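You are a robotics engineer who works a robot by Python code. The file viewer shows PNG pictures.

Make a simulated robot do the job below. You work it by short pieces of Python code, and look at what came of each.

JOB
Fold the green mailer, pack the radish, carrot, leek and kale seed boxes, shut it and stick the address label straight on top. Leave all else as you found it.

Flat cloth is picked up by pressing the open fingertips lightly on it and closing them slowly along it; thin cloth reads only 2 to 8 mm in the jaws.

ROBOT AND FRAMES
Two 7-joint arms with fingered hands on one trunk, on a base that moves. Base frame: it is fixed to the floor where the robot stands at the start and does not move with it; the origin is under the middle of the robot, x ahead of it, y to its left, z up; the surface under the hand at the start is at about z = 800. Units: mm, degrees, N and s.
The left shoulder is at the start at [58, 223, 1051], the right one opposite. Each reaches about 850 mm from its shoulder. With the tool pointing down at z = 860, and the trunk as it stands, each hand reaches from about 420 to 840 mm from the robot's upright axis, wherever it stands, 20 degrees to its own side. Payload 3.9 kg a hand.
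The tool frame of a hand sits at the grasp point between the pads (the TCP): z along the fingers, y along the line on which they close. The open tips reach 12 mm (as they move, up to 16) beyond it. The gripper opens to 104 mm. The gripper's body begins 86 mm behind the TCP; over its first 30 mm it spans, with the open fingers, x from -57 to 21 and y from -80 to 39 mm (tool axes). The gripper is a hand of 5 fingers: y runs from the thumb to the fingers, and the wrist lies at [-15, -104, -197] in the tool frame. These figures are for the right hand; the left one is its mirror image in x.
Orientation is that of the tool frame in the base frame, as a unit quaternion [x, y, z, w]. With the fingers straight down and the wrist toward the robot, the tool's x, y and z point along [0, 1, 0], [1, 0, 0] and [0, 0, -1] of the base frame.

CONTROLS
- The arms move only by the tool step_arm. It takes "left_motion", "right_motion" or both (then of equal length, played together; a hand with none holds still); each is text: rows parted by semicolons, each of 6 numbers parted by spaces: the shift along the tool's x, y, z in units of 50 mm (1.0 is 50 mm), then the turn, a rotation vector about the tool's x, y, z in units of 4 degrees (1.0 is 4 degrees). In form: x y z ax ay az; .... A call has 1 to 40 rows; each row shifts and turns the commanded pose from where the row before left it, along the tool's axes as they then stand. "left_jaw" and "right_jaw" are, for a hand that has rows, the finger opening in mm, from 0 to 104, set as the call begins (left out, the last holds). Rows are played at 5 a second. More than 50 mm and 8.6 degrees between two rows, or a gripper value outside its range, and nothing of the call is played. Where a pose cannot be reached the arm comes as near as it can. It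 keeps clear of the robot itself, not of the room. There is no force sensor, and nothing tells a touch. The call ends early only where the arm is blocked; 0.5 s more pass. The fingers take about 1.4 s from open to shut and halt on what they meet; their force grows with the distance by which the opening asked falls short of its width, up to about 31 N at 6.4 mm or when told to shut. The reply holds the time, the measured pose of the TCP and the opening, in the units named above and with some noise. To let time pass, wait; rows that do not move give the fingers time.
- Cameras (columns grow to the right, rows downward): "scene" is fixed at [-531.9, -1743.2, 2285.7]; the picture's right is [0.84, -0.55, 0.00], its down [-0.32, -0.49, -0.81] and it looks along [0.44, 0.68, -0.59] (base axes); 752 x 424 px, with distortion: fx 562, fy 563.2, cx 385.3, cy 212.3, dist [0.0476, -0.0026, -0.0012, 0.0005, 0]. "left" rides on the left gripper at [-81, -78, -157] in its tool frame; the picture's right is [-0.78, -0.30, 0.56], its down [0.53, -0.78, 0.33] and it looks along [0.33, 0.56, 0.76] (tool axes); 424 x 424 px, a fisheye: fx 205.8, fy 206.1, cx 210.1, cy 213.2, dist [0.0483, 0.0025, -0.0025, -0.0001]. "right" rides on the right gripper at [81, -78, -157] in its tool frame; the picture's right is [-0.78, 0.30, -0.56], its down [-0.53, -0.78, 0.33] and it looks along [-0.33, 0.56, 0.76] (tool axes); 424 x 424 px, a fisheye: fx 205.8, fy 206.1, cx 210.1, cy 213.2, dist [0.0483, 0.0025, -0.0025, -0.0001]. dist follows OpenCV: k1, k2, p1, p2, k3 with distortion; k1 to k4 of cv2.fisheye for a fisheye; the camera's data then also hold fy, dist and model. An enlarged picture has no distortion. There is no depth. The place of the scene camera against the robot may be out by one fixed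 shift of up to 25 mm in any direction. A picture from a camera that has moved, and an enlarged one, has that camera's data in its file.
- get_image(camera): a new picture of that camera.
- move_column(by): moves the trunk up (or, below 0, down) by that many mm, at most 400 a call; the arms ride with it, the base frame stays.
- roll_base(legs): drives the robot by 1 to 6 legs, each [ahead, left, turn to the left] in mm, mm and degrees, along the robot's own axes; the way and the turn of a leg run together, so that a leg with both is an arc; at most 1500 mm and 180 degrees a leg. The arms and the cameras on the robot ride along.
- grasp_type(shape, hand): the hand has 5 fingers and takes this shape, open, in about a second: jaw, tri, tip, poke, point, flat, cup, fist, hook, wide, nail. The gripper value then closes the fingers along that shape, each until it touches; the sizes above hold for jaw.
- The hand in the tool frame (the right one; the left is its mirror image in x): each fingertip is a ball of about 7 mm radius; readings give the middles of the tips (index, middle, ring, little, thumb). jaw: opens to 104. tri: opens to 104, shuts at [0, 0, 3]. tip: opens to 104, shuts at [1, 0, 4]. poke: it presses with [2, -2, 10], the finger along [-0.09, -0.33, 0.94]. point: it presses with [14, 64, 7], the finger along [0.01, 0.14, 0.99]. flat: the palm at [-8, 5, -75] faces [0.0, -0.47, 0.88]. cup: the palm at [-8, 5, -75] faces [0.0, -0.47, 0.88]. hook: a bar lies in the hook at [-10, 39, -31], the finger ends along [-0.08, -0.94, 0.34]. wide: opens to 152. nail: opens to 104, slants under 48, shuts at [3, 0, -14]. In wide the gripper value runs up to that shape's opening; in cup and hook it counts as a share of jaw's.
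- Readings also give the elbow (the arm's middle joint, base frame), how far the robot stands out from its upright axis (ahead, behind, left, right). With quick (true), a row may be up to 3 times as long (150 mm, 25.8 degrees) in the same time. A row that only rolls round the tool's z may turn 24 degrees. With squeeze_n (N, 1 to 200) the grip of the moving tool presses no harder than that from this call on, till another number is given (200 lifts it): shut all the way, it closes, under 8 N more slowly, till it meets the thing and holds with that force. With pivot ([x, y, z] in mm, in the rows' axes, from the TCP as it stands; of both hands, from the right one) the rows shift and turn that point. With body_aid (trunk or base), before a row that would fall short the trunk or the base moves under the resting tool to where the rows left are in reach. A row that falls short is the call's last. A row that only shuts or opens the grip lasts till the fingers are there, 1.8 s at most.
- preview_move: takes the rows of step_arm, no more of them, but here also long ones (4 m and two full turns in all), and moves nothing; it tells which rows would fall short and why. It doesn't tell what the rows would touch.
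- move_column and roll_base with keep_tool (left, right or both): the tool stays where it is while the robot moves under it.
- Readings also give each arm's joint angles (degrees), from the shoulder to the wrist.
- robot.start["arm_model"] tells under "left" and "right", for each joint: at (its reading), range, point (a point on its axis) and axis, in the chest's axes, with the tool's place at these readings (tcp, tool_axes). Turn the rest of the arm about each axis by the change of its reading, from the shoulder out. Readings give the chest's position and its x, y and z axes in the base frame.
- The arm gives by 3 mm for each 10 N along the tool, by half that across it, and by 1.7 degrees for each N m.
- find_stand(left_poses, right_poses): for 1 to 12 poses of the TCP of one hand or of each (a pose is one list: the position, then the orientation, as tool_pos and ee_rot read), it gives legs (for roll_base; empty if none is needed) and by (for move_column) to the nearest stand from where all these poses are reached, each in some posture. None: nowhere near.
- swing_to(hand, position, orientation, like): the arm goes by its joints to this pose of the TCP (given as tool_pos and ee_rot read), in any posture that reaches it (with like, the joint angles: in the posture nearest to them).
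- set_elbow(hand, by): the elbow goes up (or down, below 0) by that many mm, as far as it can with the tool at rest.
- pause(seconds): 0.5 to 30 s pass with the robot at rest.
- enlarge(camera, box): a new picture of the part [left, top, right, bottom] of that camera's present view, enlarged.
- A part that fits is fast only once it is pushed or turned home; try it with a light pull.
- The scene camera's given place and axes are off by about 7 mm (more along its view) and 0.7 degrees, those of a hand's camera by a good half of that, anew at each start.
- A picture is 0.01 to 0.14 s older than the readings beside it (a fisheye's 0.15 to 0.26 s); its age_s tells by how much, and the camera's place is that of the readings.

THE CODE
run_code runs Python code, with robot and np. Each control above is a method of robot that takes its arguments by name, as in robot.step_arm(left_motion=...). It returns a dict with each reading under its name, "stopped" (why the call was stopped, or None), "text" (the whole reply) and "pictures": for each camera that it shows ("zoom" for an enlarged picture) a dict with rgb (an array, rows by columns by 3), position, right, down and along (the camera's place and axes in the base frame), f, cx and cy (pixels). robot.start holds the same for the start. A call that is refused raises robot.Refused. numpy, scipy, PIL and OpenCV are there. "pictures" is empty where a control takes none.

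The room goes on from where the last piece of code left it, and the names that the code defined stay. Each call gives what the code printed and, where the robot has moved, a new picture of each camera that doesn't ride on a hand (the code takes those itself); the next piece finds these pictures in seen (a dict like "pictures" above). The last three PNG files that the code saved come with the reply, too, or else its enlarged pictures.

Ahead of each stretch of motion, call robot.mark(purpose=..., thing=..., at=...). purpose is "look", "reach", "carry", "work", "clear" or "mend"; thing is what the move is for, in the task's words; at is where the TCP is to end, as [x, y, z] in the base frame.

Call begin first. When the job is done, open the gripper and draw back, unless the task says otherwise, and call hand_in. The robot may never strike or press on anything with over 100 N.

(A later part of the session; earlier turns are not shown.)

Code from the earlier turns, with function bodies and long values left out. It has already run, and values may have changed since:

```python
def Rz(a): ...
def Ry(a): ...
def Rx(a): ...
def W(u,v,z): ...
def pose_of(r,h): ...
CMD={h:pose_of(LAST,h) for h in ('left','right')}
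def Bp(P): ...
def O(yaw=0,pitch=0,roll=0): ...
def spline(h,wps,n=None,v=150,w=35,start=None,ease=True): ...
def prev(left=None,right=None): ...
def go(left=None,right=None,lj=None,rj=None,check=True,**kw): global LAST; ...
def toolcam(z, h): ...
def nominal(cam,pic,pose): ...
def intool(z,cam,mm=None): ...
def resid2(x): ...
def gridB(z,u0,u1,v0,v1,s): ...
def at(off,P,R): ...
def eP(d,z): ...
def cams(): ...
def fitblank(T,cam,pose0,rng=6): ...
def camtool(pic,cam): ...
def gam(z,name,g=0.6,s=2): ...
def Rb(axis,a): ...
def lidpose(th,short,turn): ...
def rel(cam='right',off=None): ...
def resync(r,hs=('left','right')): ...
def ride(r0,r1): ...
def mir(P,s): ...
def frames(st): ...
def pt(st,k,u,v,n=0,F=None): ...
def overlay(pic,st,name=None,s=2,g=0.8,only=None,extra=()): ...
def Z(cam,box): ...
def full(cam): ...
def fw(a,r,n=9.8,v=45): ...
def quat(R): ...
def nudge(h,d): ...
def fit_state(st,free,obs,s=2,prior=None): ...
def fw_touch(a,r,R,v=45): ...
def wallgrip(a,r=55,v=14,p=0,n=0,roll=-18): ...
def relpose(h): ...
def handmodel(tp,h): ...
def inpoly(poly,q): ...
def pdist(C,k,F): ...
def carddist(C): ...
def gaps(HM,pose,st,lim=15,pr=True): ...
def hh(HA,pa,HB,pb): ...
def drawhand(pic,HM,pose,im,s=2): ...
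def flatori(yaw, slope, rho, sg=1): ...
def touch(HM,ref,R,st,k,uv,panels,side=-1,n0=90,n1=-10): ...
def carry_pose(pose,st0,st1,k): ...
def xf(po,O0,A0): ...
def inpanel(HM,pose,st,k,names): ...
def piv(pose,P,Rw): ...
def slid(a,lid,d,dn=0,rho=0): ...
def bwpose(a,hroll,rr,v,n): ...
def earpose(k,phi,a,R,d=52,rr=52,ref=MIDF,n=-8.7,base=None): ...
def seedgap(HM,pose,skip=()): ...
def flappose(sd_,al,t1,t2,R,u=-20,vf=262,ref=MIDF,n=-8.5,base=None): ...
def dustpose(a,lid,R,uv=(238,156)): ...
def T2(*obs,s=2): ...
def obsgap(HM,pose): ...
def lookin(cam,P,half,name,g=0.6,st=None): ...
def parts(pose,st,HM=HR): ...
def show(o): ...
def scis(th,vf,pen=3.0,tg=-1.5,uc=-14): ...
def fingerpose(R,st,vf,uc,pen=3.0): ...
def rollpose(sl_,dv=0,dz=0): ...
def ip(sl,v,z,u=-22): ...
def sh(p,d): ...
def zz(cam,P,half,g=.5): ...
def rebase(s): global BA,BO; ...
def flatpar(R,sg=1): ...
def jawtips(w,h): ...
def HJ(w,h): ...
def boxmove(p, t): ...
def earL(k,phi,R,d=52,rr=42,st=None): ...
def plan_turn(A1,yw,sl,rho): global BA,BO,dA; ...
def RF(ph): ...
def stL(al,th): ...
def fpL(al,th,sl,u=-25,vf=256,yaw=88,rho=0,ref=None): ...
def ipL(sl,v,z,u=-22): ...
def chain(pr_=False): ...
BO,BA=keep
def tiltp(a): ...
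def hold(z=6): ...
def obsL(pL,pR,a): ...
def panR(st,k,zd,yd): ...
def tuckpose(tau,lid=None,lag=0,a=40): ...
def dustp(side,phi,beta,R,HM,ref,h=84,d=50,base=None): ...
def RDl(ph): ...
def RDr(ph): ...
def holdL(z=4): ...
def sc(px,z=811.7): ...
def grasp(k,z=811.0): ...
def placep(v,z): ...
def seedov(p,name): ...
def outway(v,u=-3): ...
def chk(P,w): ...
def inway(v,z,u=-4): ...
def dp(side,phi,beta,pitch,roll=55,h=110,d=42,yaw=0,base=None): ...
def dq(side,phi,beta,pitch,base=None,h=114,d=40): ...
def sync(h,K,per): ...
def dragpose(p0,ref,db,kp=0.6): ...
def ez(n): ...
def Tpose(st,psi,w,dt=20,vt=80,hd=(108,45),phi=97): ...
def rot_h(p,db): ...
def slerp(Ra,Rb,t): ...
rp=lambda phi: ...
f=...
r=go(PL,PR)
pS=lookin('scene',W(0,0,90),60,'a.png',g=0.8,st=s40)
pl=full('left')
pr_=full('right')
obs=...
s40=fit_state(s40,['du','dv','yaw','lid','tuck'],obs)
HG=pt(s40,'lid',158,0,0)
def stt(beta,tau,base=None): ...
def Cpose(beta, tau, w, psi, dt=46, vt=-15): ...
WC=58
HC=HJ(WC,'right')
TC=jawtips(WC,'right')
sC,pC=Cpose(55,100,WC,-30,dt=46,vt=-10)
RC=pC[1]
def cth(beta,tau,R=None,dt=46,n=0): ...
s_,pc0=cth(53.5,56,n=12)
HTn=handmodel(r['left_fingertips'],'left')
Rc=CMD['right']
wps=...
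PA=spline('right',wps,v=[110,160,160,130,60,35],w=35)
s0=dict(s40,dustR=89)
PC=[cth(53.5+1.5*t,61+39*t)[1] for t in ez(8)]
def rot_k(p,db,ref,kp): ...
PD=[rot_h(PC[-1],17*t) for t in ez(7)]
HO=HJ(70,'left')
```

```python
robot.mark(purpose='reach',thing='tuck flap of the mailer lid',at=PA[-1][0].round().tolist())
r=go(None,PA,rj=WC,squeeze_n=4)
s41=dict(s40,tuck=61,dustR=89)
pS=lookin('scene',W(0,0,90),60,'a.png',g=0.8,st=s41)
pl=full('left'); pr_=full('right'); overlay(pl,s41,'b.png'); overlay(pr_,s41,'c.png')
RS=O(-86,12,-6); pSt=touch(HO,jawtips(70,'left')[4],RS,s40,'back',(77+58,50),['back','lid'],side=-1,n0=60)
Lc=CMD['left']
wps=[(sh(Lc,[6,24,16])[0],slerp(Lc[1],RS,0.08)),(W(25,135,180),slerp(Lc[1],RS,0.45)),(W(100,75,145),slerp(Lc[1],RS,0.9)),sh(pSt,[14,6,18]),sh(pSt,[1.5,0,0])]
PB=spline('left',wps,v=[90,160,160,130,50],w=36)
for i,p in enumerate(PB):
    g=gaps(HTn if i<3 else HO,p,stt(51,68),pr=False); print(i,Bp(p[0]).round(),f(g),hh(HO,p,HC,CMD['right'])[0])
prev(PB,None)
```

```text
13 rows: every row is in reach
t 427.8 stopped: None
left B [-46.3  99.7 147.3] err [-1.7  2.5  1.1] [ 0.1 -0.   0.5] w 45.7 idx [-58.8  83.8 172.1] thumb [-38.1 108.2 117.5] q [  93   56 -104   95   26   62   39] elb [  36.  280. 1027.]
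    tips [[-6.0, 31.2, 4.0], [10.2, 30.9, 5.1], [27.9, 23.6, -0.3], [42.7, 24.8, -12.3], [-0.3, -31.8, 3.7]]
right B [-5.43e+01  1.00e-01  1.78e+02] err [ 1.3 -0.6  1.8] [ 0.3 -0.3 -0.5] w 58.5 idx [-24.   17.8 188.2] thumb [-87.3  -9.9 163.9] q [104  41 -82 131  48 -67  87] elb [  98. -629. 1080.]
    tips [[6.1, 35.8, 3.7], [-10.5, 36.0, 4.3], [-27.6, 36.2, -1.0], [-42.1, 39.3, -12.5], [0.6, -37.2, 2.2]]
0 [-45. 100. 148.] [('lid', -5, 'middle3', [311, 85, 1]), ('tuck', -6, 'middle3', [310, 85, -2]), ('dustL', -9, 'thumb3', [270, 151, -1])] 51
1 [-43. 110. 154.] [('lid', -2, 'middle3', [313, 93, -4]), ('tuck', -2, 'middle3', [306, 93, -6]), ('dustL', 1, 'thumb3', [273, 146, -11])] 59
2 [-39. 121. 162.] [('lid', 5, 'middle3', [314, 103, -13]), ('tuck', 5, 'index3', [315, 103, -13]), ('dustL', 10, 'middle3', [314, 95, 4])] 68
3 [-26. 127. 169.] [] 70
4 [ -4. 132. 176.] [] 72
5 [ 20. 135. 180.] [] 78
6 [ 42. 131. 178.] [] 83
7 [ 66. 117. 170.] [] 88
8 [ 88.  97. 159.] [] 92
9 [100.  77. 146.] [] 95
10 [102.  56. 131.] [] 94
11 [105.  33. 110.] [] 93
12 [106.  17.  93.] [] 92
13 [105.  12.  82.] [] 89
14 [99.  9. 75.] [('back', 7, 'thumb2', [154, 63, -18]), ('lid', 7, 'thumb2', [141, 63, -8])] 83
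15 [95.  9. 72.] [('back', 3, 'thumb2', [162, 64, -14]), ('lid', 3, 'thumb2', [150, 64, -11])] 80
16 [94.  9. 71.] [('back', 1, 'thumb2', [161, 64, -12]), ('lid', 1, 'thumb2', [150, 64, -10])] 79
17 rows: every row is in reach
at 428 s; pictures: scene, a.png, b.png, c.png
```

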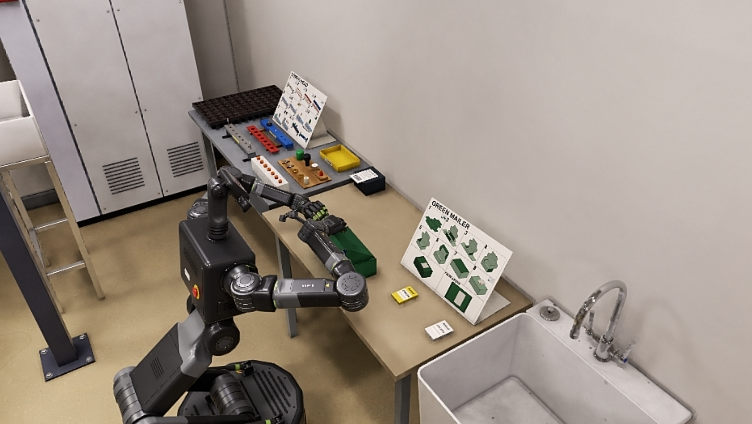

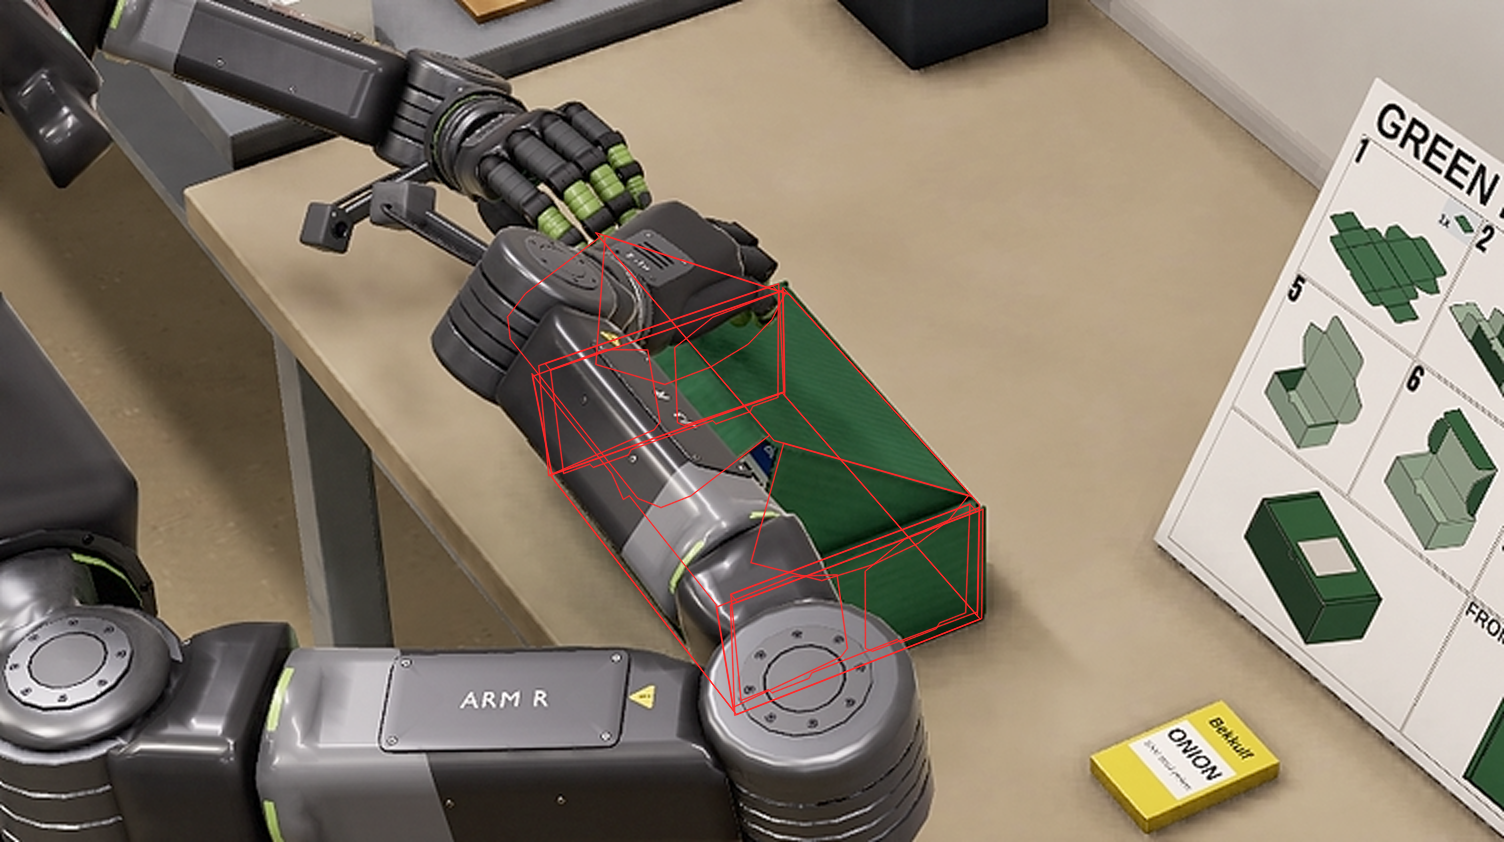

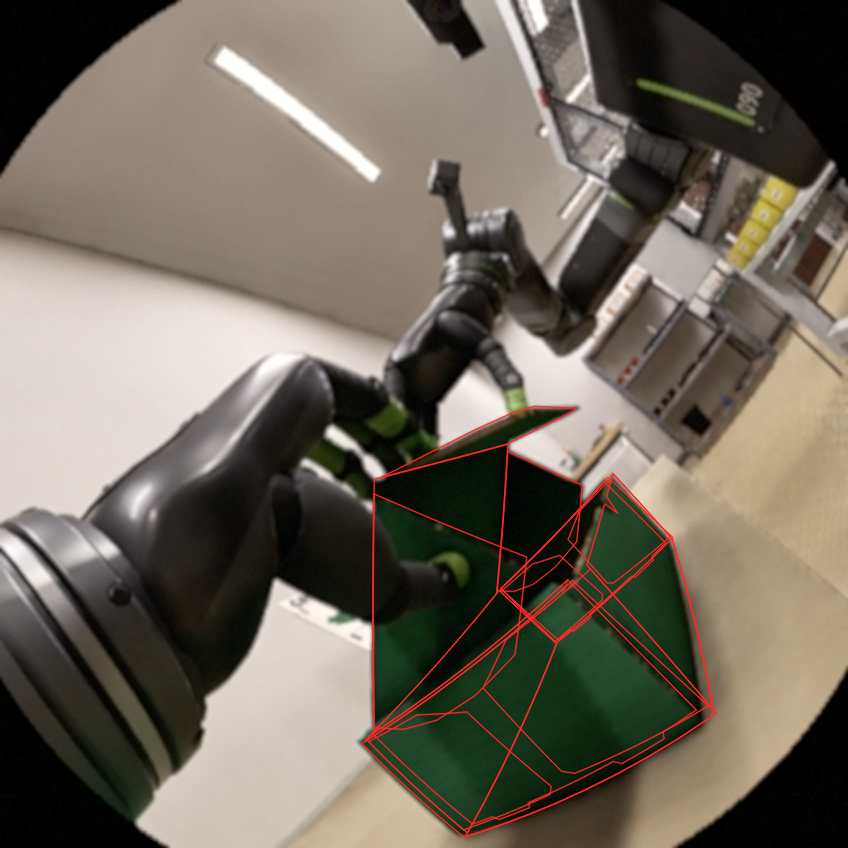

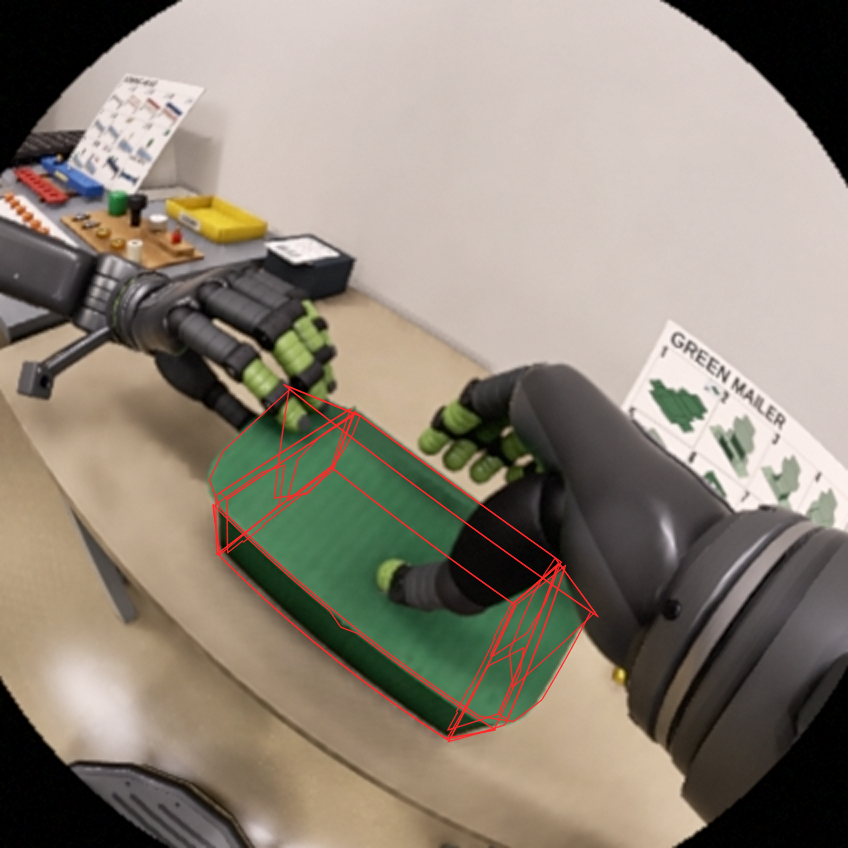

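```python
robot.mark(purpose='reach',thing='back wall of the mailer',at=PB[-1][0].round().tolist())
r=go(PB,None,lj=70)
pS0=lookin('scene',W(0,0,90),60,'a.png',g=0.8,st=s41); pl0=full('left'); pr0=full('right'); overlay(pl0,s41,'b.png'); overlay(pr0,s41,'c.png')
```

```text
17 rows: every row is in reach
t 431.7 stopped: None
left B [95.3 12.6 72.4] err [1.7 4.  1.5] [ 0.2 -0.2  0.6] w 72.3 idx [ 92.6 -29.1  78.1] thumb [92.5 55.1 60.6] q [ 110   13 -119   50  -14   61  105] elb [ 158.   77. 1101.]
    tips [[-5.7, 41.6, 3.5], [11.3, 42.5, 4.0], [27.9, 41.9, 0.2], [41.3, 40.1, -12.3], [0.8, -44.1, 2.7]]
right B [-54.6  -0.3 177.1] err [ 1.  -1.   0.9] [ 0.5 -0.1 -0.4] w 57.4 idx [-24.3  17.4 187.3] thumb [-87.6 -10.3 163.1] q [105  41 -83 132  48 -66  87] elb [ 100. -628. 1083.]
    tips [[6.1, 35.8, 3.7], [-10.5, 36.0, 4.3], [-27.6, 36.2, -1.0], [-42.1, 39.3, -12.5], [0.6, -37.2, 2.2]]
at 432 s; pictures: scene, a.png, b.png, c.png
```

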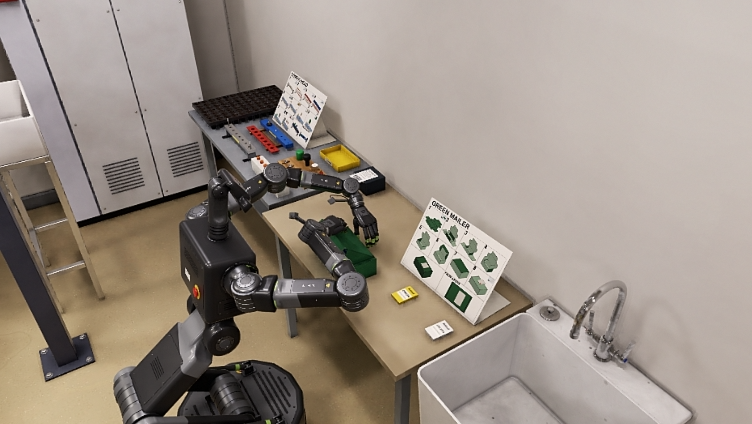

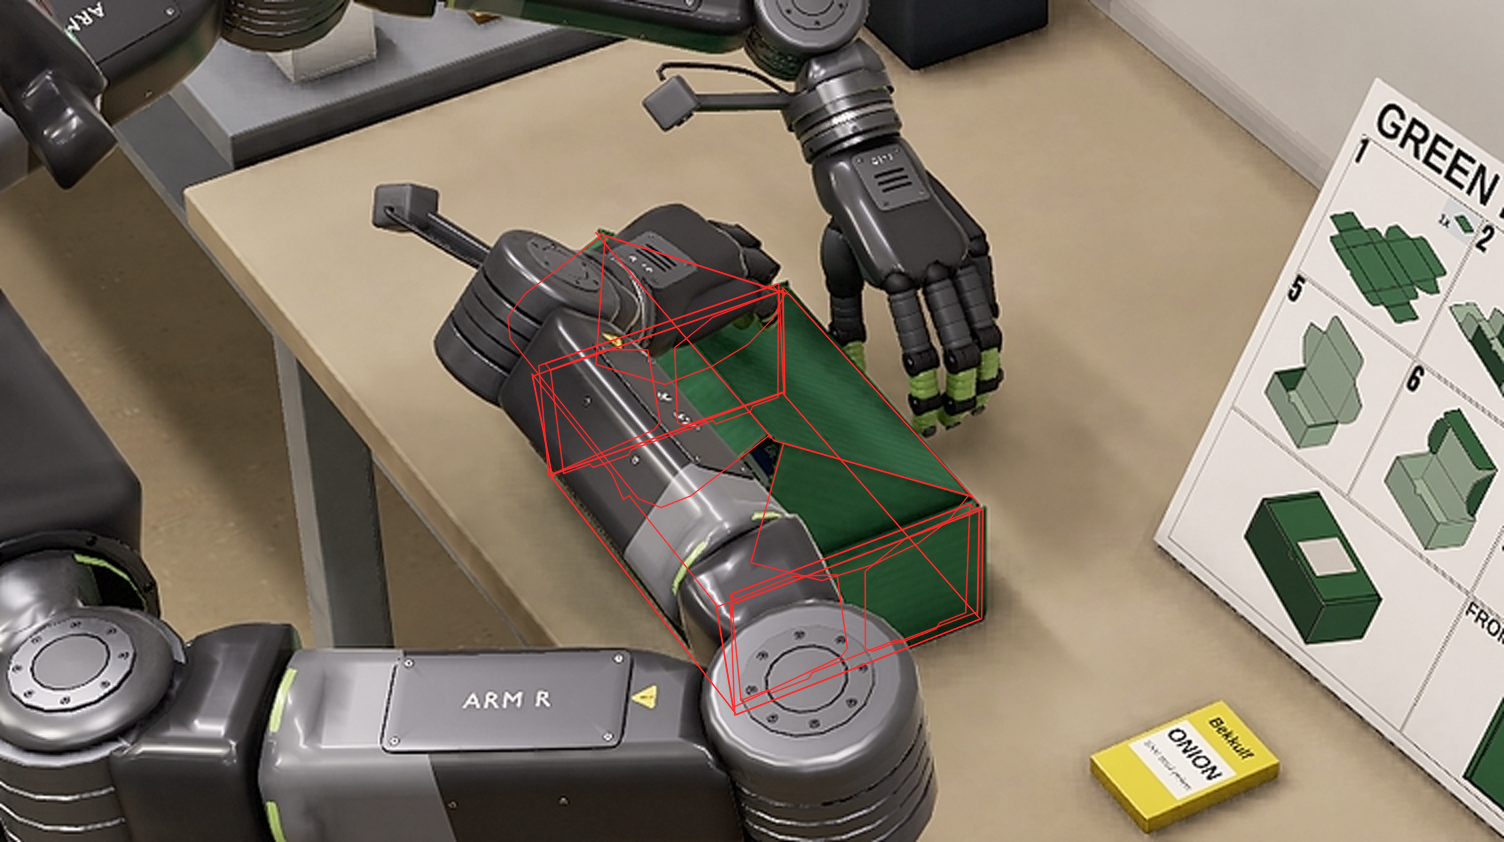

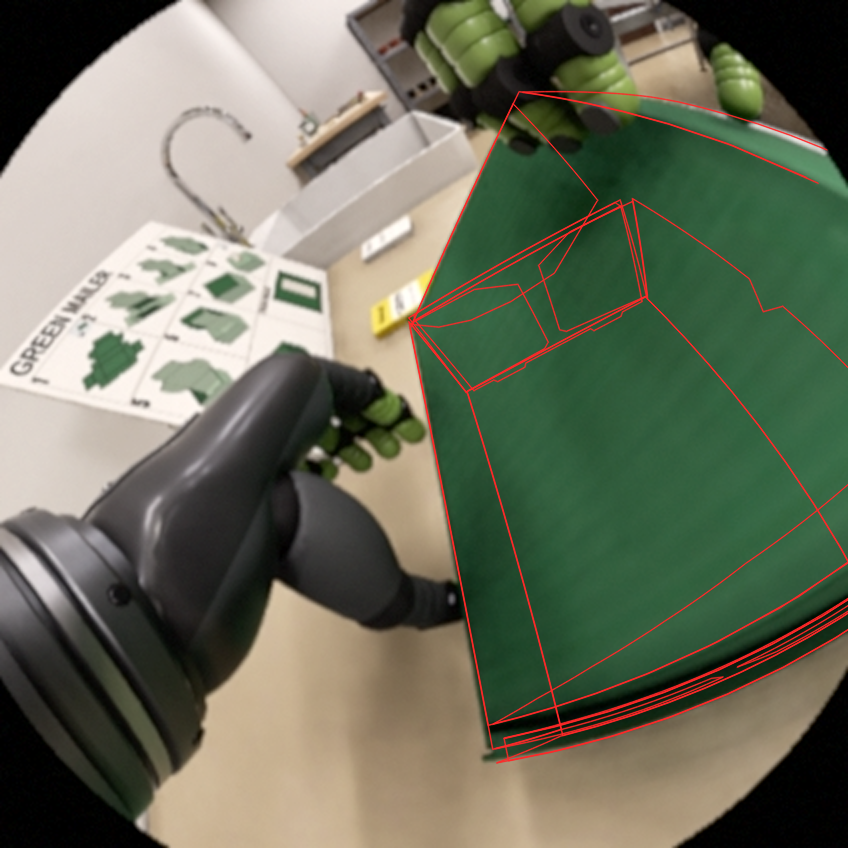

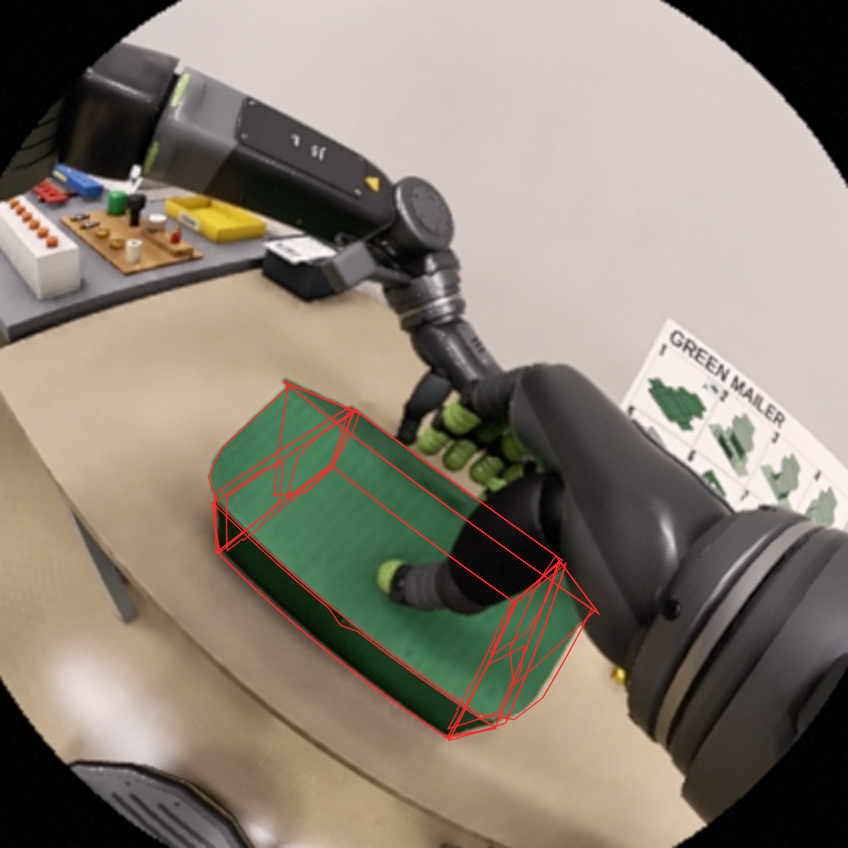

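```python
PC=[cth(53.5+1.5*t,61+42*t)[1] for t in ez(9)]
Lc=CMD['left']; PL=[sh(Lc,[-3.5*t,0,-2*t]) for t in (0.5,1)]
robot.mark(purpose='work',thing='tuck flap of the mailer lid',at=PC[-1][0].round().tolist())
r=go(PL,PC)
s42=stt(55,103)
pS=lookin('scene',W(0,0,90),60,'a.png',g=0.8,st=s42); pl=full('left'); pr_=full('right'); overlay(pl,s42,'b.png'); overlay(pr_,s42,'c.png')
```

```text
9 rows: every row is in reach
t 434.0 stopped: None
left B [91.7 12.6 70.9] err [1.6 4.1 2. ] [ 0.3 -0.1  0.3] w 70.5 idx [ 88.8 -29.1  76.5] thumb [90.  54.  59.3] q [ 110   14 -119   51  -14   60  105] elb [ 160.   82. 1103.]
    tips [[-5.7, 41.6, 3.5], [11.3, 42.5, 4.0], [27.9, 41.9, 0.2], [41.3, 40.1, -12.3], [1.7, -42.9, 2.8]]
right B [-38.1   0.4 146.2] err [ 0.2 -0.3  2. ] [ 0.4 -0.1 -0.4] w 59.4 idx [ -7.8  18.1 156.4] thumb [-71.4  -9.8 130.6] q [100  41 -85 129  43 -63  86] elb [ 101. -627. 1064.]
    tips [[6.1, 35.8, 3.7], [-10.5, 36.0, 4.3], [-27.6, 36.2, -1.0], [-42.1, 39.3, -12.5], [0.1, -38.0, 3.5]]
at 434 s; pictures: scene, a.png, b.png, c.png
```

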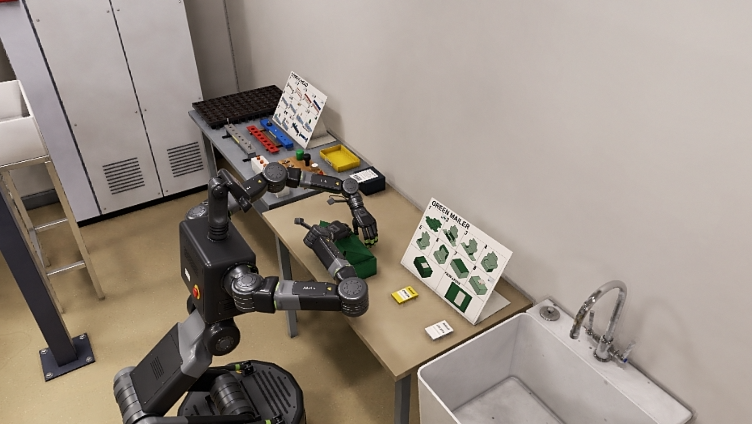

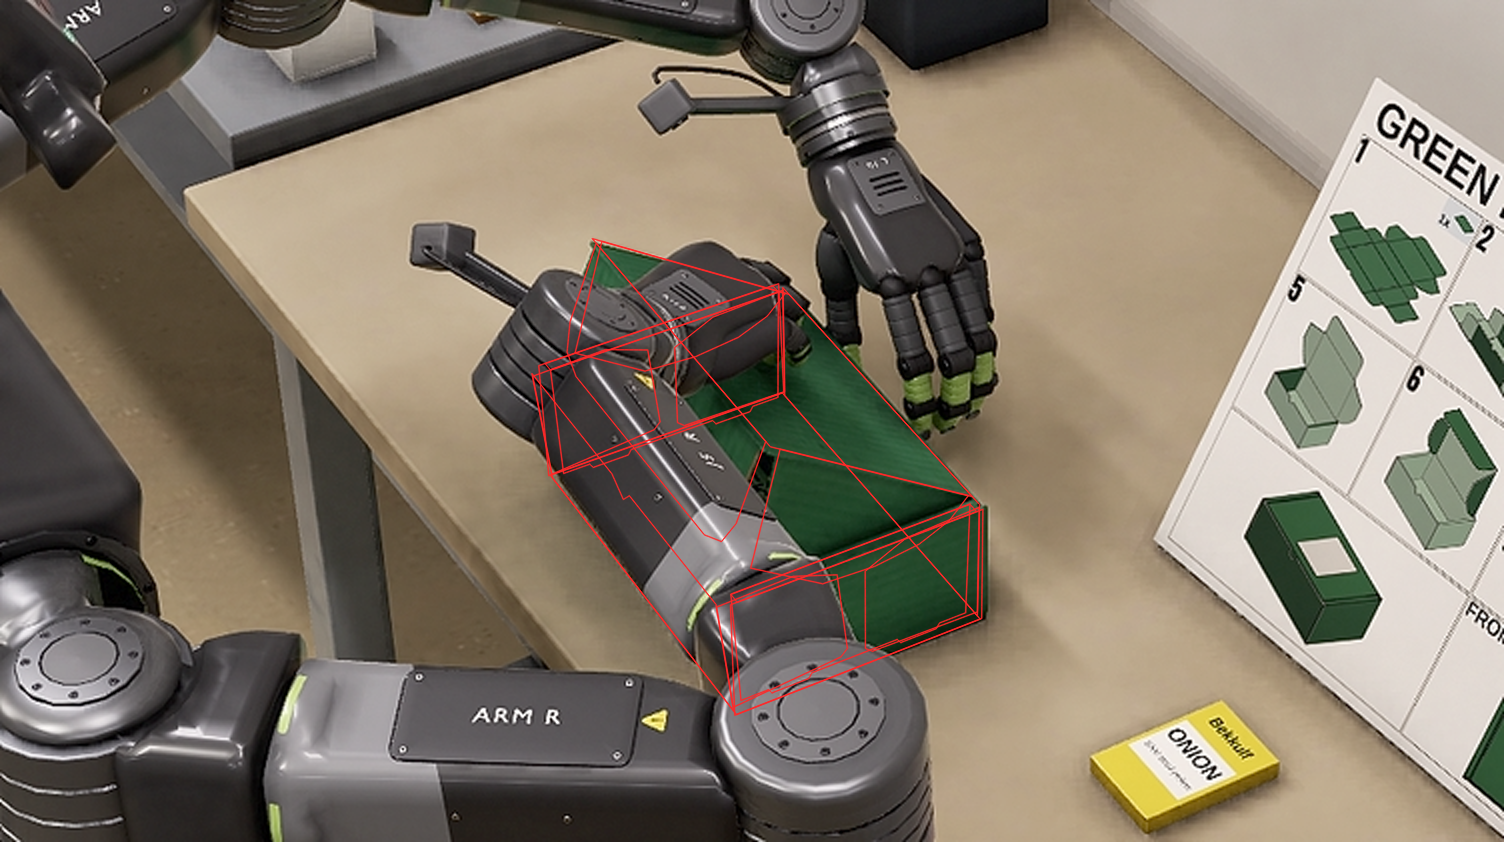

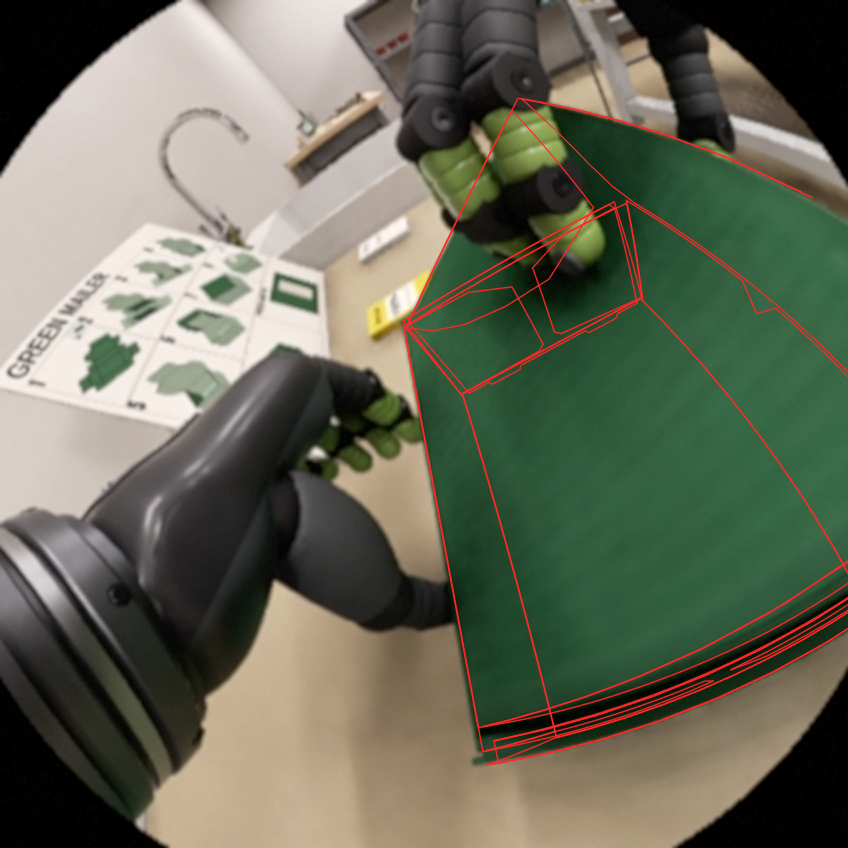

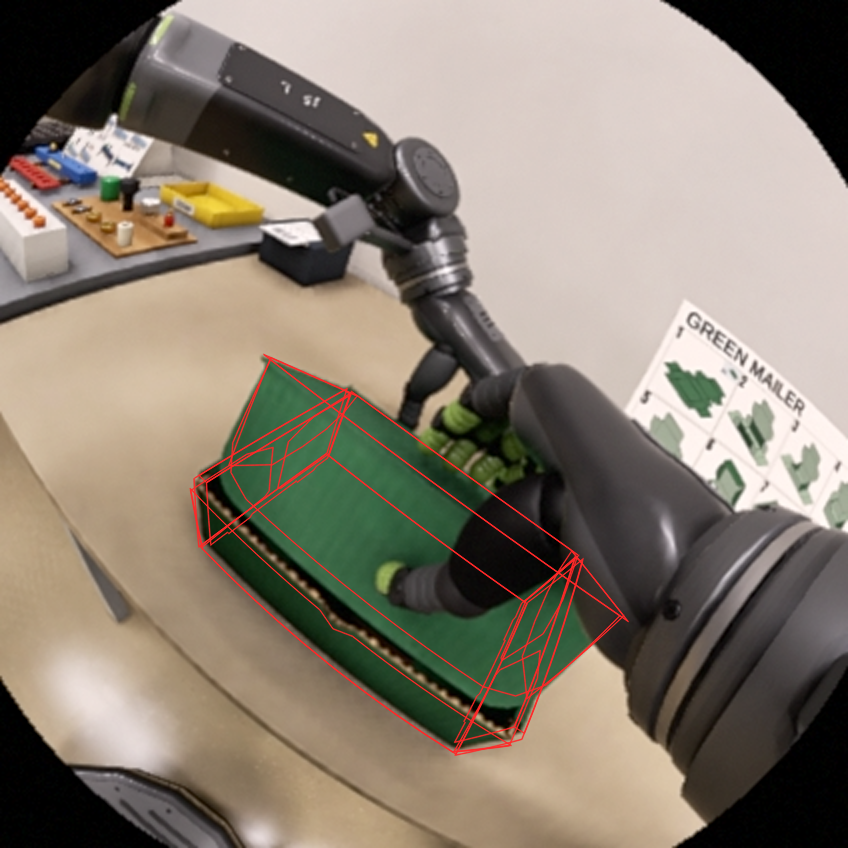

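```python
z1=lookin('right',W(-80,-85,85),40,'a.png',g=0.5,st=s42)
z2=lookin('right',W(-80,90,85),40,'b.png',g=0.5,st=s42)
HCn=handmodel(r['right_fingertips'],'right'); gaps(HCn,pose_of(r,'right'),s42)
z3=lookin('scene',W(-55,-105,130),18,'c.png',g=0.6,st=s42)
```

```text
lid 2 middle3[262, 4, -10], tuck 1 thumb3[354, -10, -11]
at 434 s; pictures: a.png, b.png, c.png
```

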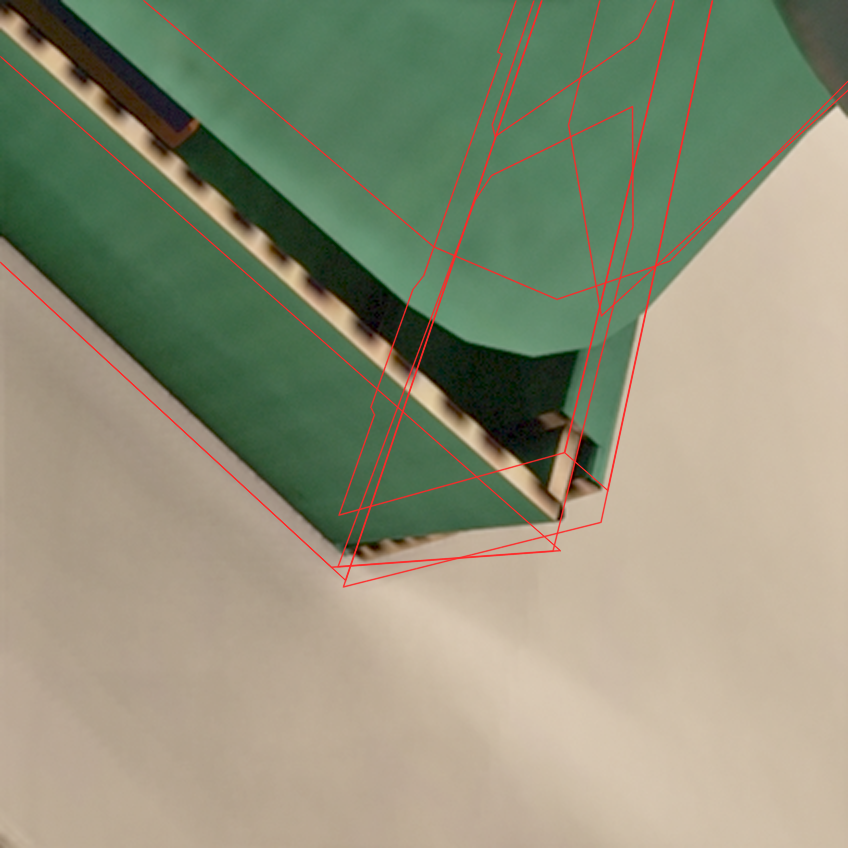

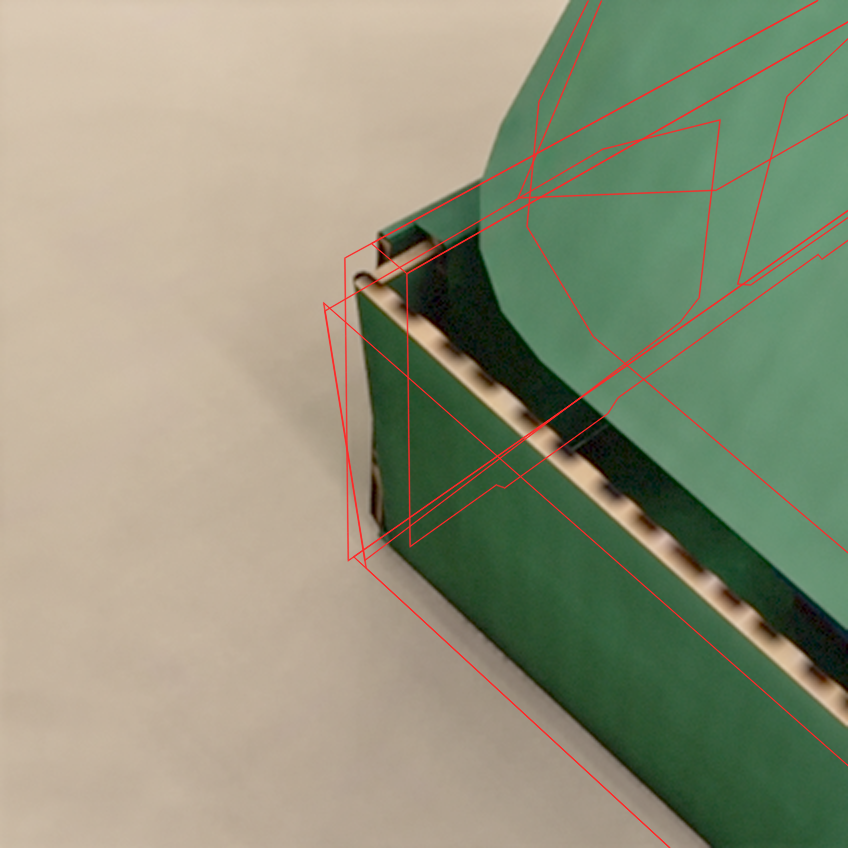

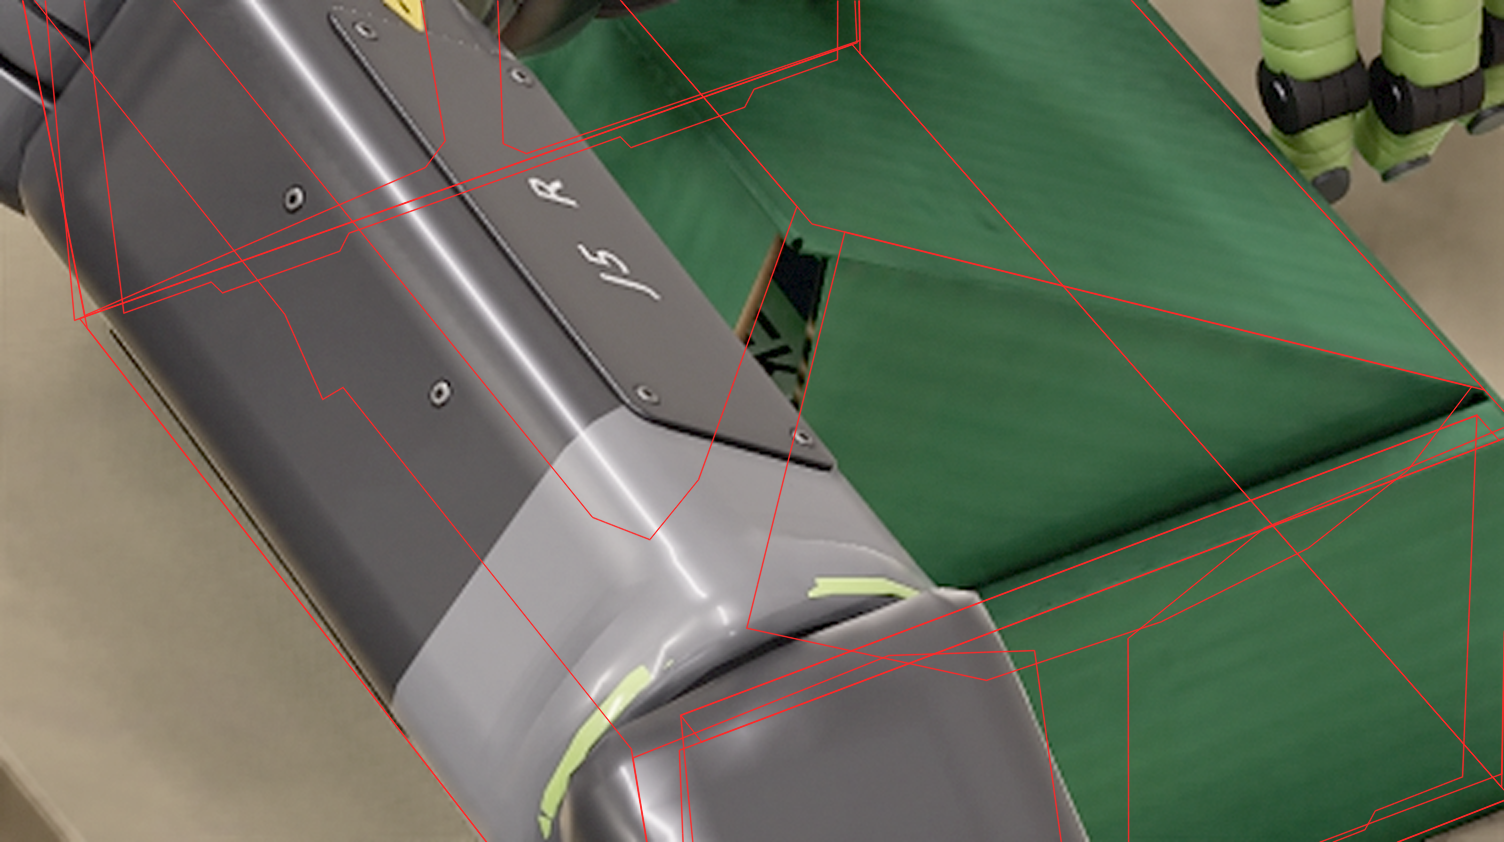

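```python
obs=[(z1,'front',(-158,-115.6),(558,510),0),(z1,'base',(-77,-118.7),(352,556),0),(z1,'outR',(-78,-199.7),(596,487),0),(z1,'tuck',(382.5,-78),(405,300),-1.5),(z1,'tuck',(358,-102.6),(650,305),-1.5),
(z2,'front',(-158,115.6),(363,281),0),(z2,'base',(-77,118.7),(378,525),0),(z2,'tuck',(382.5,78),(540,360),-1.5),(z2,'tuck',(358,102.6),(500,125),-1.5),
(z3,'tuck',(308,-102.6),(782,238),0),(pS,'base',(77,-118.7),(987,617),-1),(pS,'outR',(78,-199.7),(987,506),-1),(pS,'lid',(308,107.7),(591,243),-1.5),(pr_,'lid',(308,107.7),(262,357),-1.5)]
s43=fit_state(s42,['du','dv','yaw','lid','tuck','front'],obs)
def tipcheck(s):
    F=frames(s); hg=pt(s,'lid',158,0,0,F); tip=pt(s,'tuck',382.5,0,-1.5,F); wl=pt(s,'front',-158,0,1.5,F)
    print('tip',Bp(tip).round(1),'wall inner top',Bp(wl).round(1),'radii',np.linalg.norm(tip-hg).round(1),np.linalg.norm(wl-hg).round(1))
tipcheck(s43); gaps(HCn,pose_of(r,'right'),s43); gaps(handmodel(r['left_fingertips'],'left'),pose_of(r,'left'),s43)
overlay(z1,s43,'a.png',g=0.5); overlay(z2,s43,'b.png',g=0.5)
```

```text
{'du': 4.1, 'dv': 0.6, 'yaw': -0.4, 'lid': 58.6, 'tuck': 93.7, 'front': 85.4} res [ 0.6 -0.1 -1.1 -0.6  0.7  0.5 -3.2 -0.3  0.1 -0.5 -1.  -1.  -0.5  1.8
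  0.5  3.   0.1 -1.4  1.8 -1.2 -1.3  0.5  0.8  1.   2.1 -0.3  1.   1.1]
tip [-81.2   1.2  98.8] wall inner top [-77.9   1.1  82.8] radii 164.5 160.4
    lid 4 middle3[265, 3, -13], tuck -2 thumb3[350, -11, -8]
    back -4 thumb2[161, 67, -7], lid -4 thumb2[154, 67, -6]
at 434 s; pictures: a.png, b.png
```

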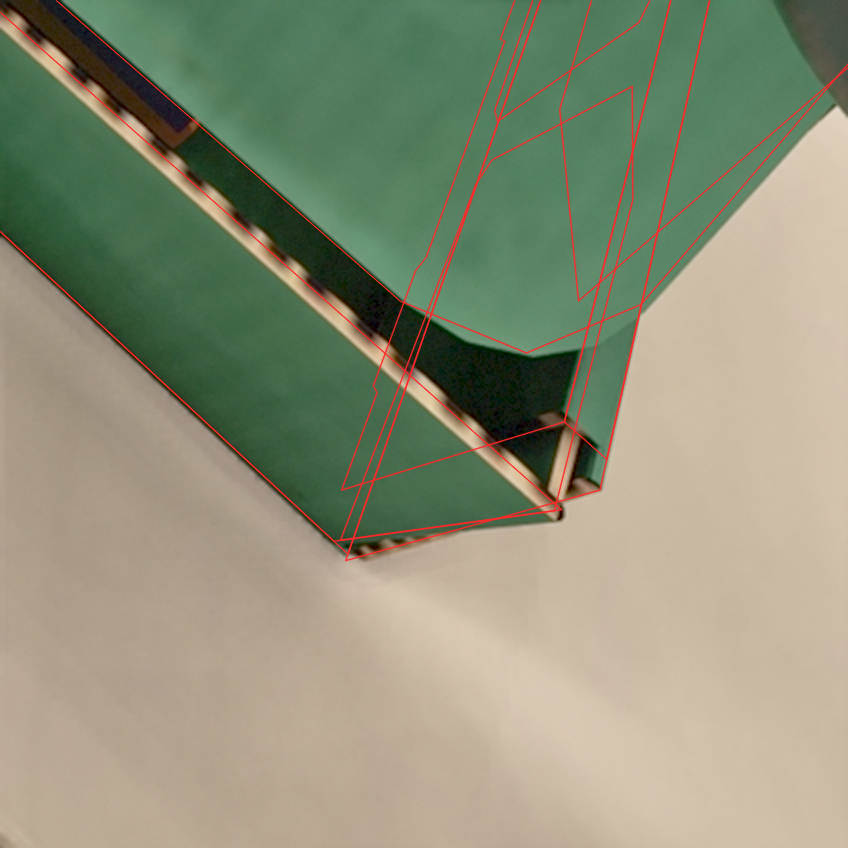

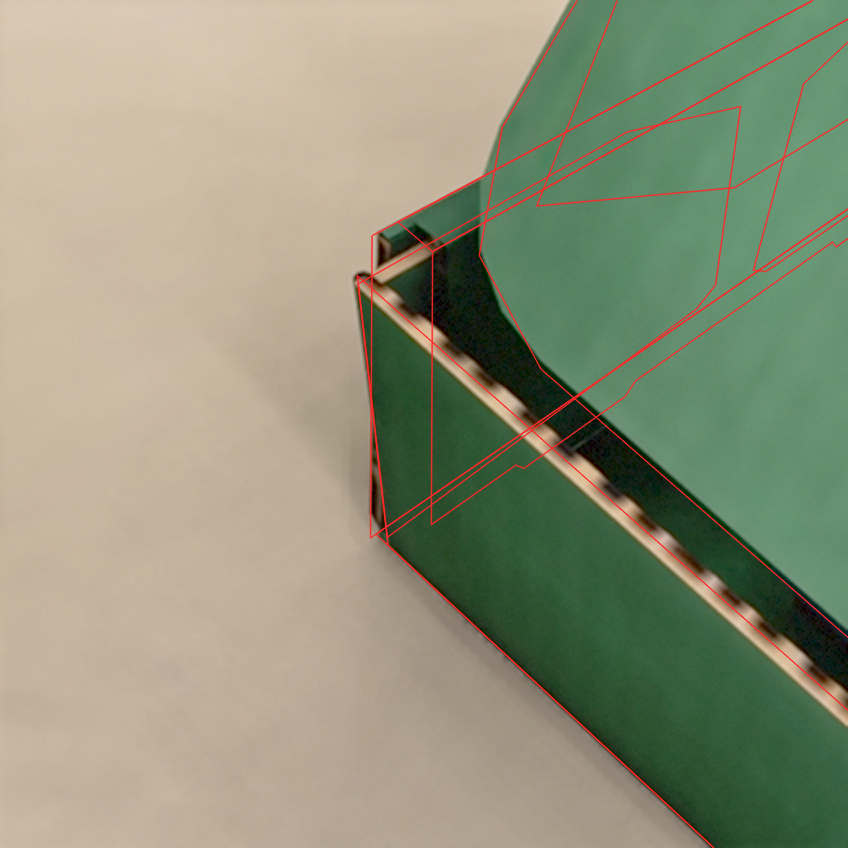

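```python
rebase(s43); HG=pt(s43,'lid',158,0,0)
TCn=np.array(r['right_fingertips']); pa=pose_of(r,'right'); errR=pa[0]-CMD['right'][0]
TH=pt(s43,'tuck',308,0,0); Qv=lambda a: Rz(BA)@Ry(-a)@Rz(BA).T
th0=pa[0]+pa[1]@TCn[4]
s44=dict(s43,tuck=s43['tuck']+12); tipcheck(s44)
th1=TH+Qv(12)@(th0-TH)
for a_ in np.arange(0,10,0.5):
    p1=at(TCn[4],th1,Qv(-a_)@pa[1])
    if gaps(HCn,p1,s44,pr=False)['lid'][0]<0.5: break
print(a_); gaps(HCn,p1,s44)
for db in (9,11,13):
    s_=dict(s44,lid=s44['lid']+db); gaps(HCn,rot_h(p1,db),s_); tipcheck(s_)
Rc=CMD['right']
c1=(p1[0]-errR,Qv(-a_)@Rc[1])
PD=[(Rc[0]+(c1[0]-Rc[0])*t,slerp(Rc[1],c1[1],t)) for t in (0.2,0.6,0.9)]+[rot_h(c1,11*t) for t in ez(7)]
robot.mark(purpose='work',thing='tuck flap of the mailer lid',at=PD[-1][0].round().tolist())
r=go(None,PD)
s45=dict(s44,lid=s44['lid']+11)
pS=lookin('scene',W(0,0,90),60,'a.png',g=0.8,st=s45); pr_=full('right'); overlay(pr_,s45,'b.png')
z2=lookin('right',W(-80,80,85),45,'c.png',g=0.5)
```

```text
BO [ 304.2 -212.   799.4] BA -2.81
tip [-71.1  -0.   92.4] wall inner top [-82.    0.   82.8] radii 149.8 160.4
4.0
    lid 0 middle3[252, 3, -9], tuck -2 thumb3[350, -11, -8]
    front 13 thumb3[-177, -11, 12], lid 0 middle3[252, 3, -9], tuck -2 thumb3[350, -11, -8]
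tip [-70.7  -0.   68.9] wall inner top [-82.    0.   82.8] radii 149.8 160.4
    front 8 thumb3[-171, -11, 11], lid 0 middle3[252, 3, -9], tuck -2 thumb3[350, -11, -8]
tip [-70.1  -0.   63.8] wall inner top [-82.    0.   82.8] radii 149.8 160.4
    front 3 thumb3[-166, -11, 10], lid 0 middle3[252, 3, -9], tuck -2 thumb3[350, -11, -8]
tip [-69.4   0.   58.6] wall inner top [-82.    0.   82.8] radii 149.8 160.4
10 rows: every row is in reach
t 436.7 stopped: None
left B [87.7 12.2 70.7] err [1.7 3.7 1.8] [ 0.1 -0.2  0.5] w 50.5 idx [ 85.1 -21.6  74.6] thumb [86.  35.2 63.5] q [ 110   14 -119   52  -14   60  105] elb [ 160.   80. 1105.]
    tips [[-5.0, 33.5, 3.6], [11.6, 36.7, 2.5], [27.9, 41.9, 0.2], [41.9, 40.9, -12.0], [0.5, -24.1, 2.3]]
right B [-42.2  -2.1 115.5] err [ 0.1 -1.9  1.1] [ 0.5  0.2 -0.3] w 57.2 idx [-13.5  15.8 129.1] thumb [-71.4 -12.2  97.3] q [ 95  42 -88 133  26 -64  90] elb [  98. -631. 1033.]
    tips [[6.1, 35.8, 3.7], [-10.5, 36.0, 4.3], [-27.6, 36.2, -1.0], [-42.1, 39.3, -12.5], [-0.3, -35.7, 3.2]]
at 437 s; pictures: scene, a.png, b.png, c.png
```

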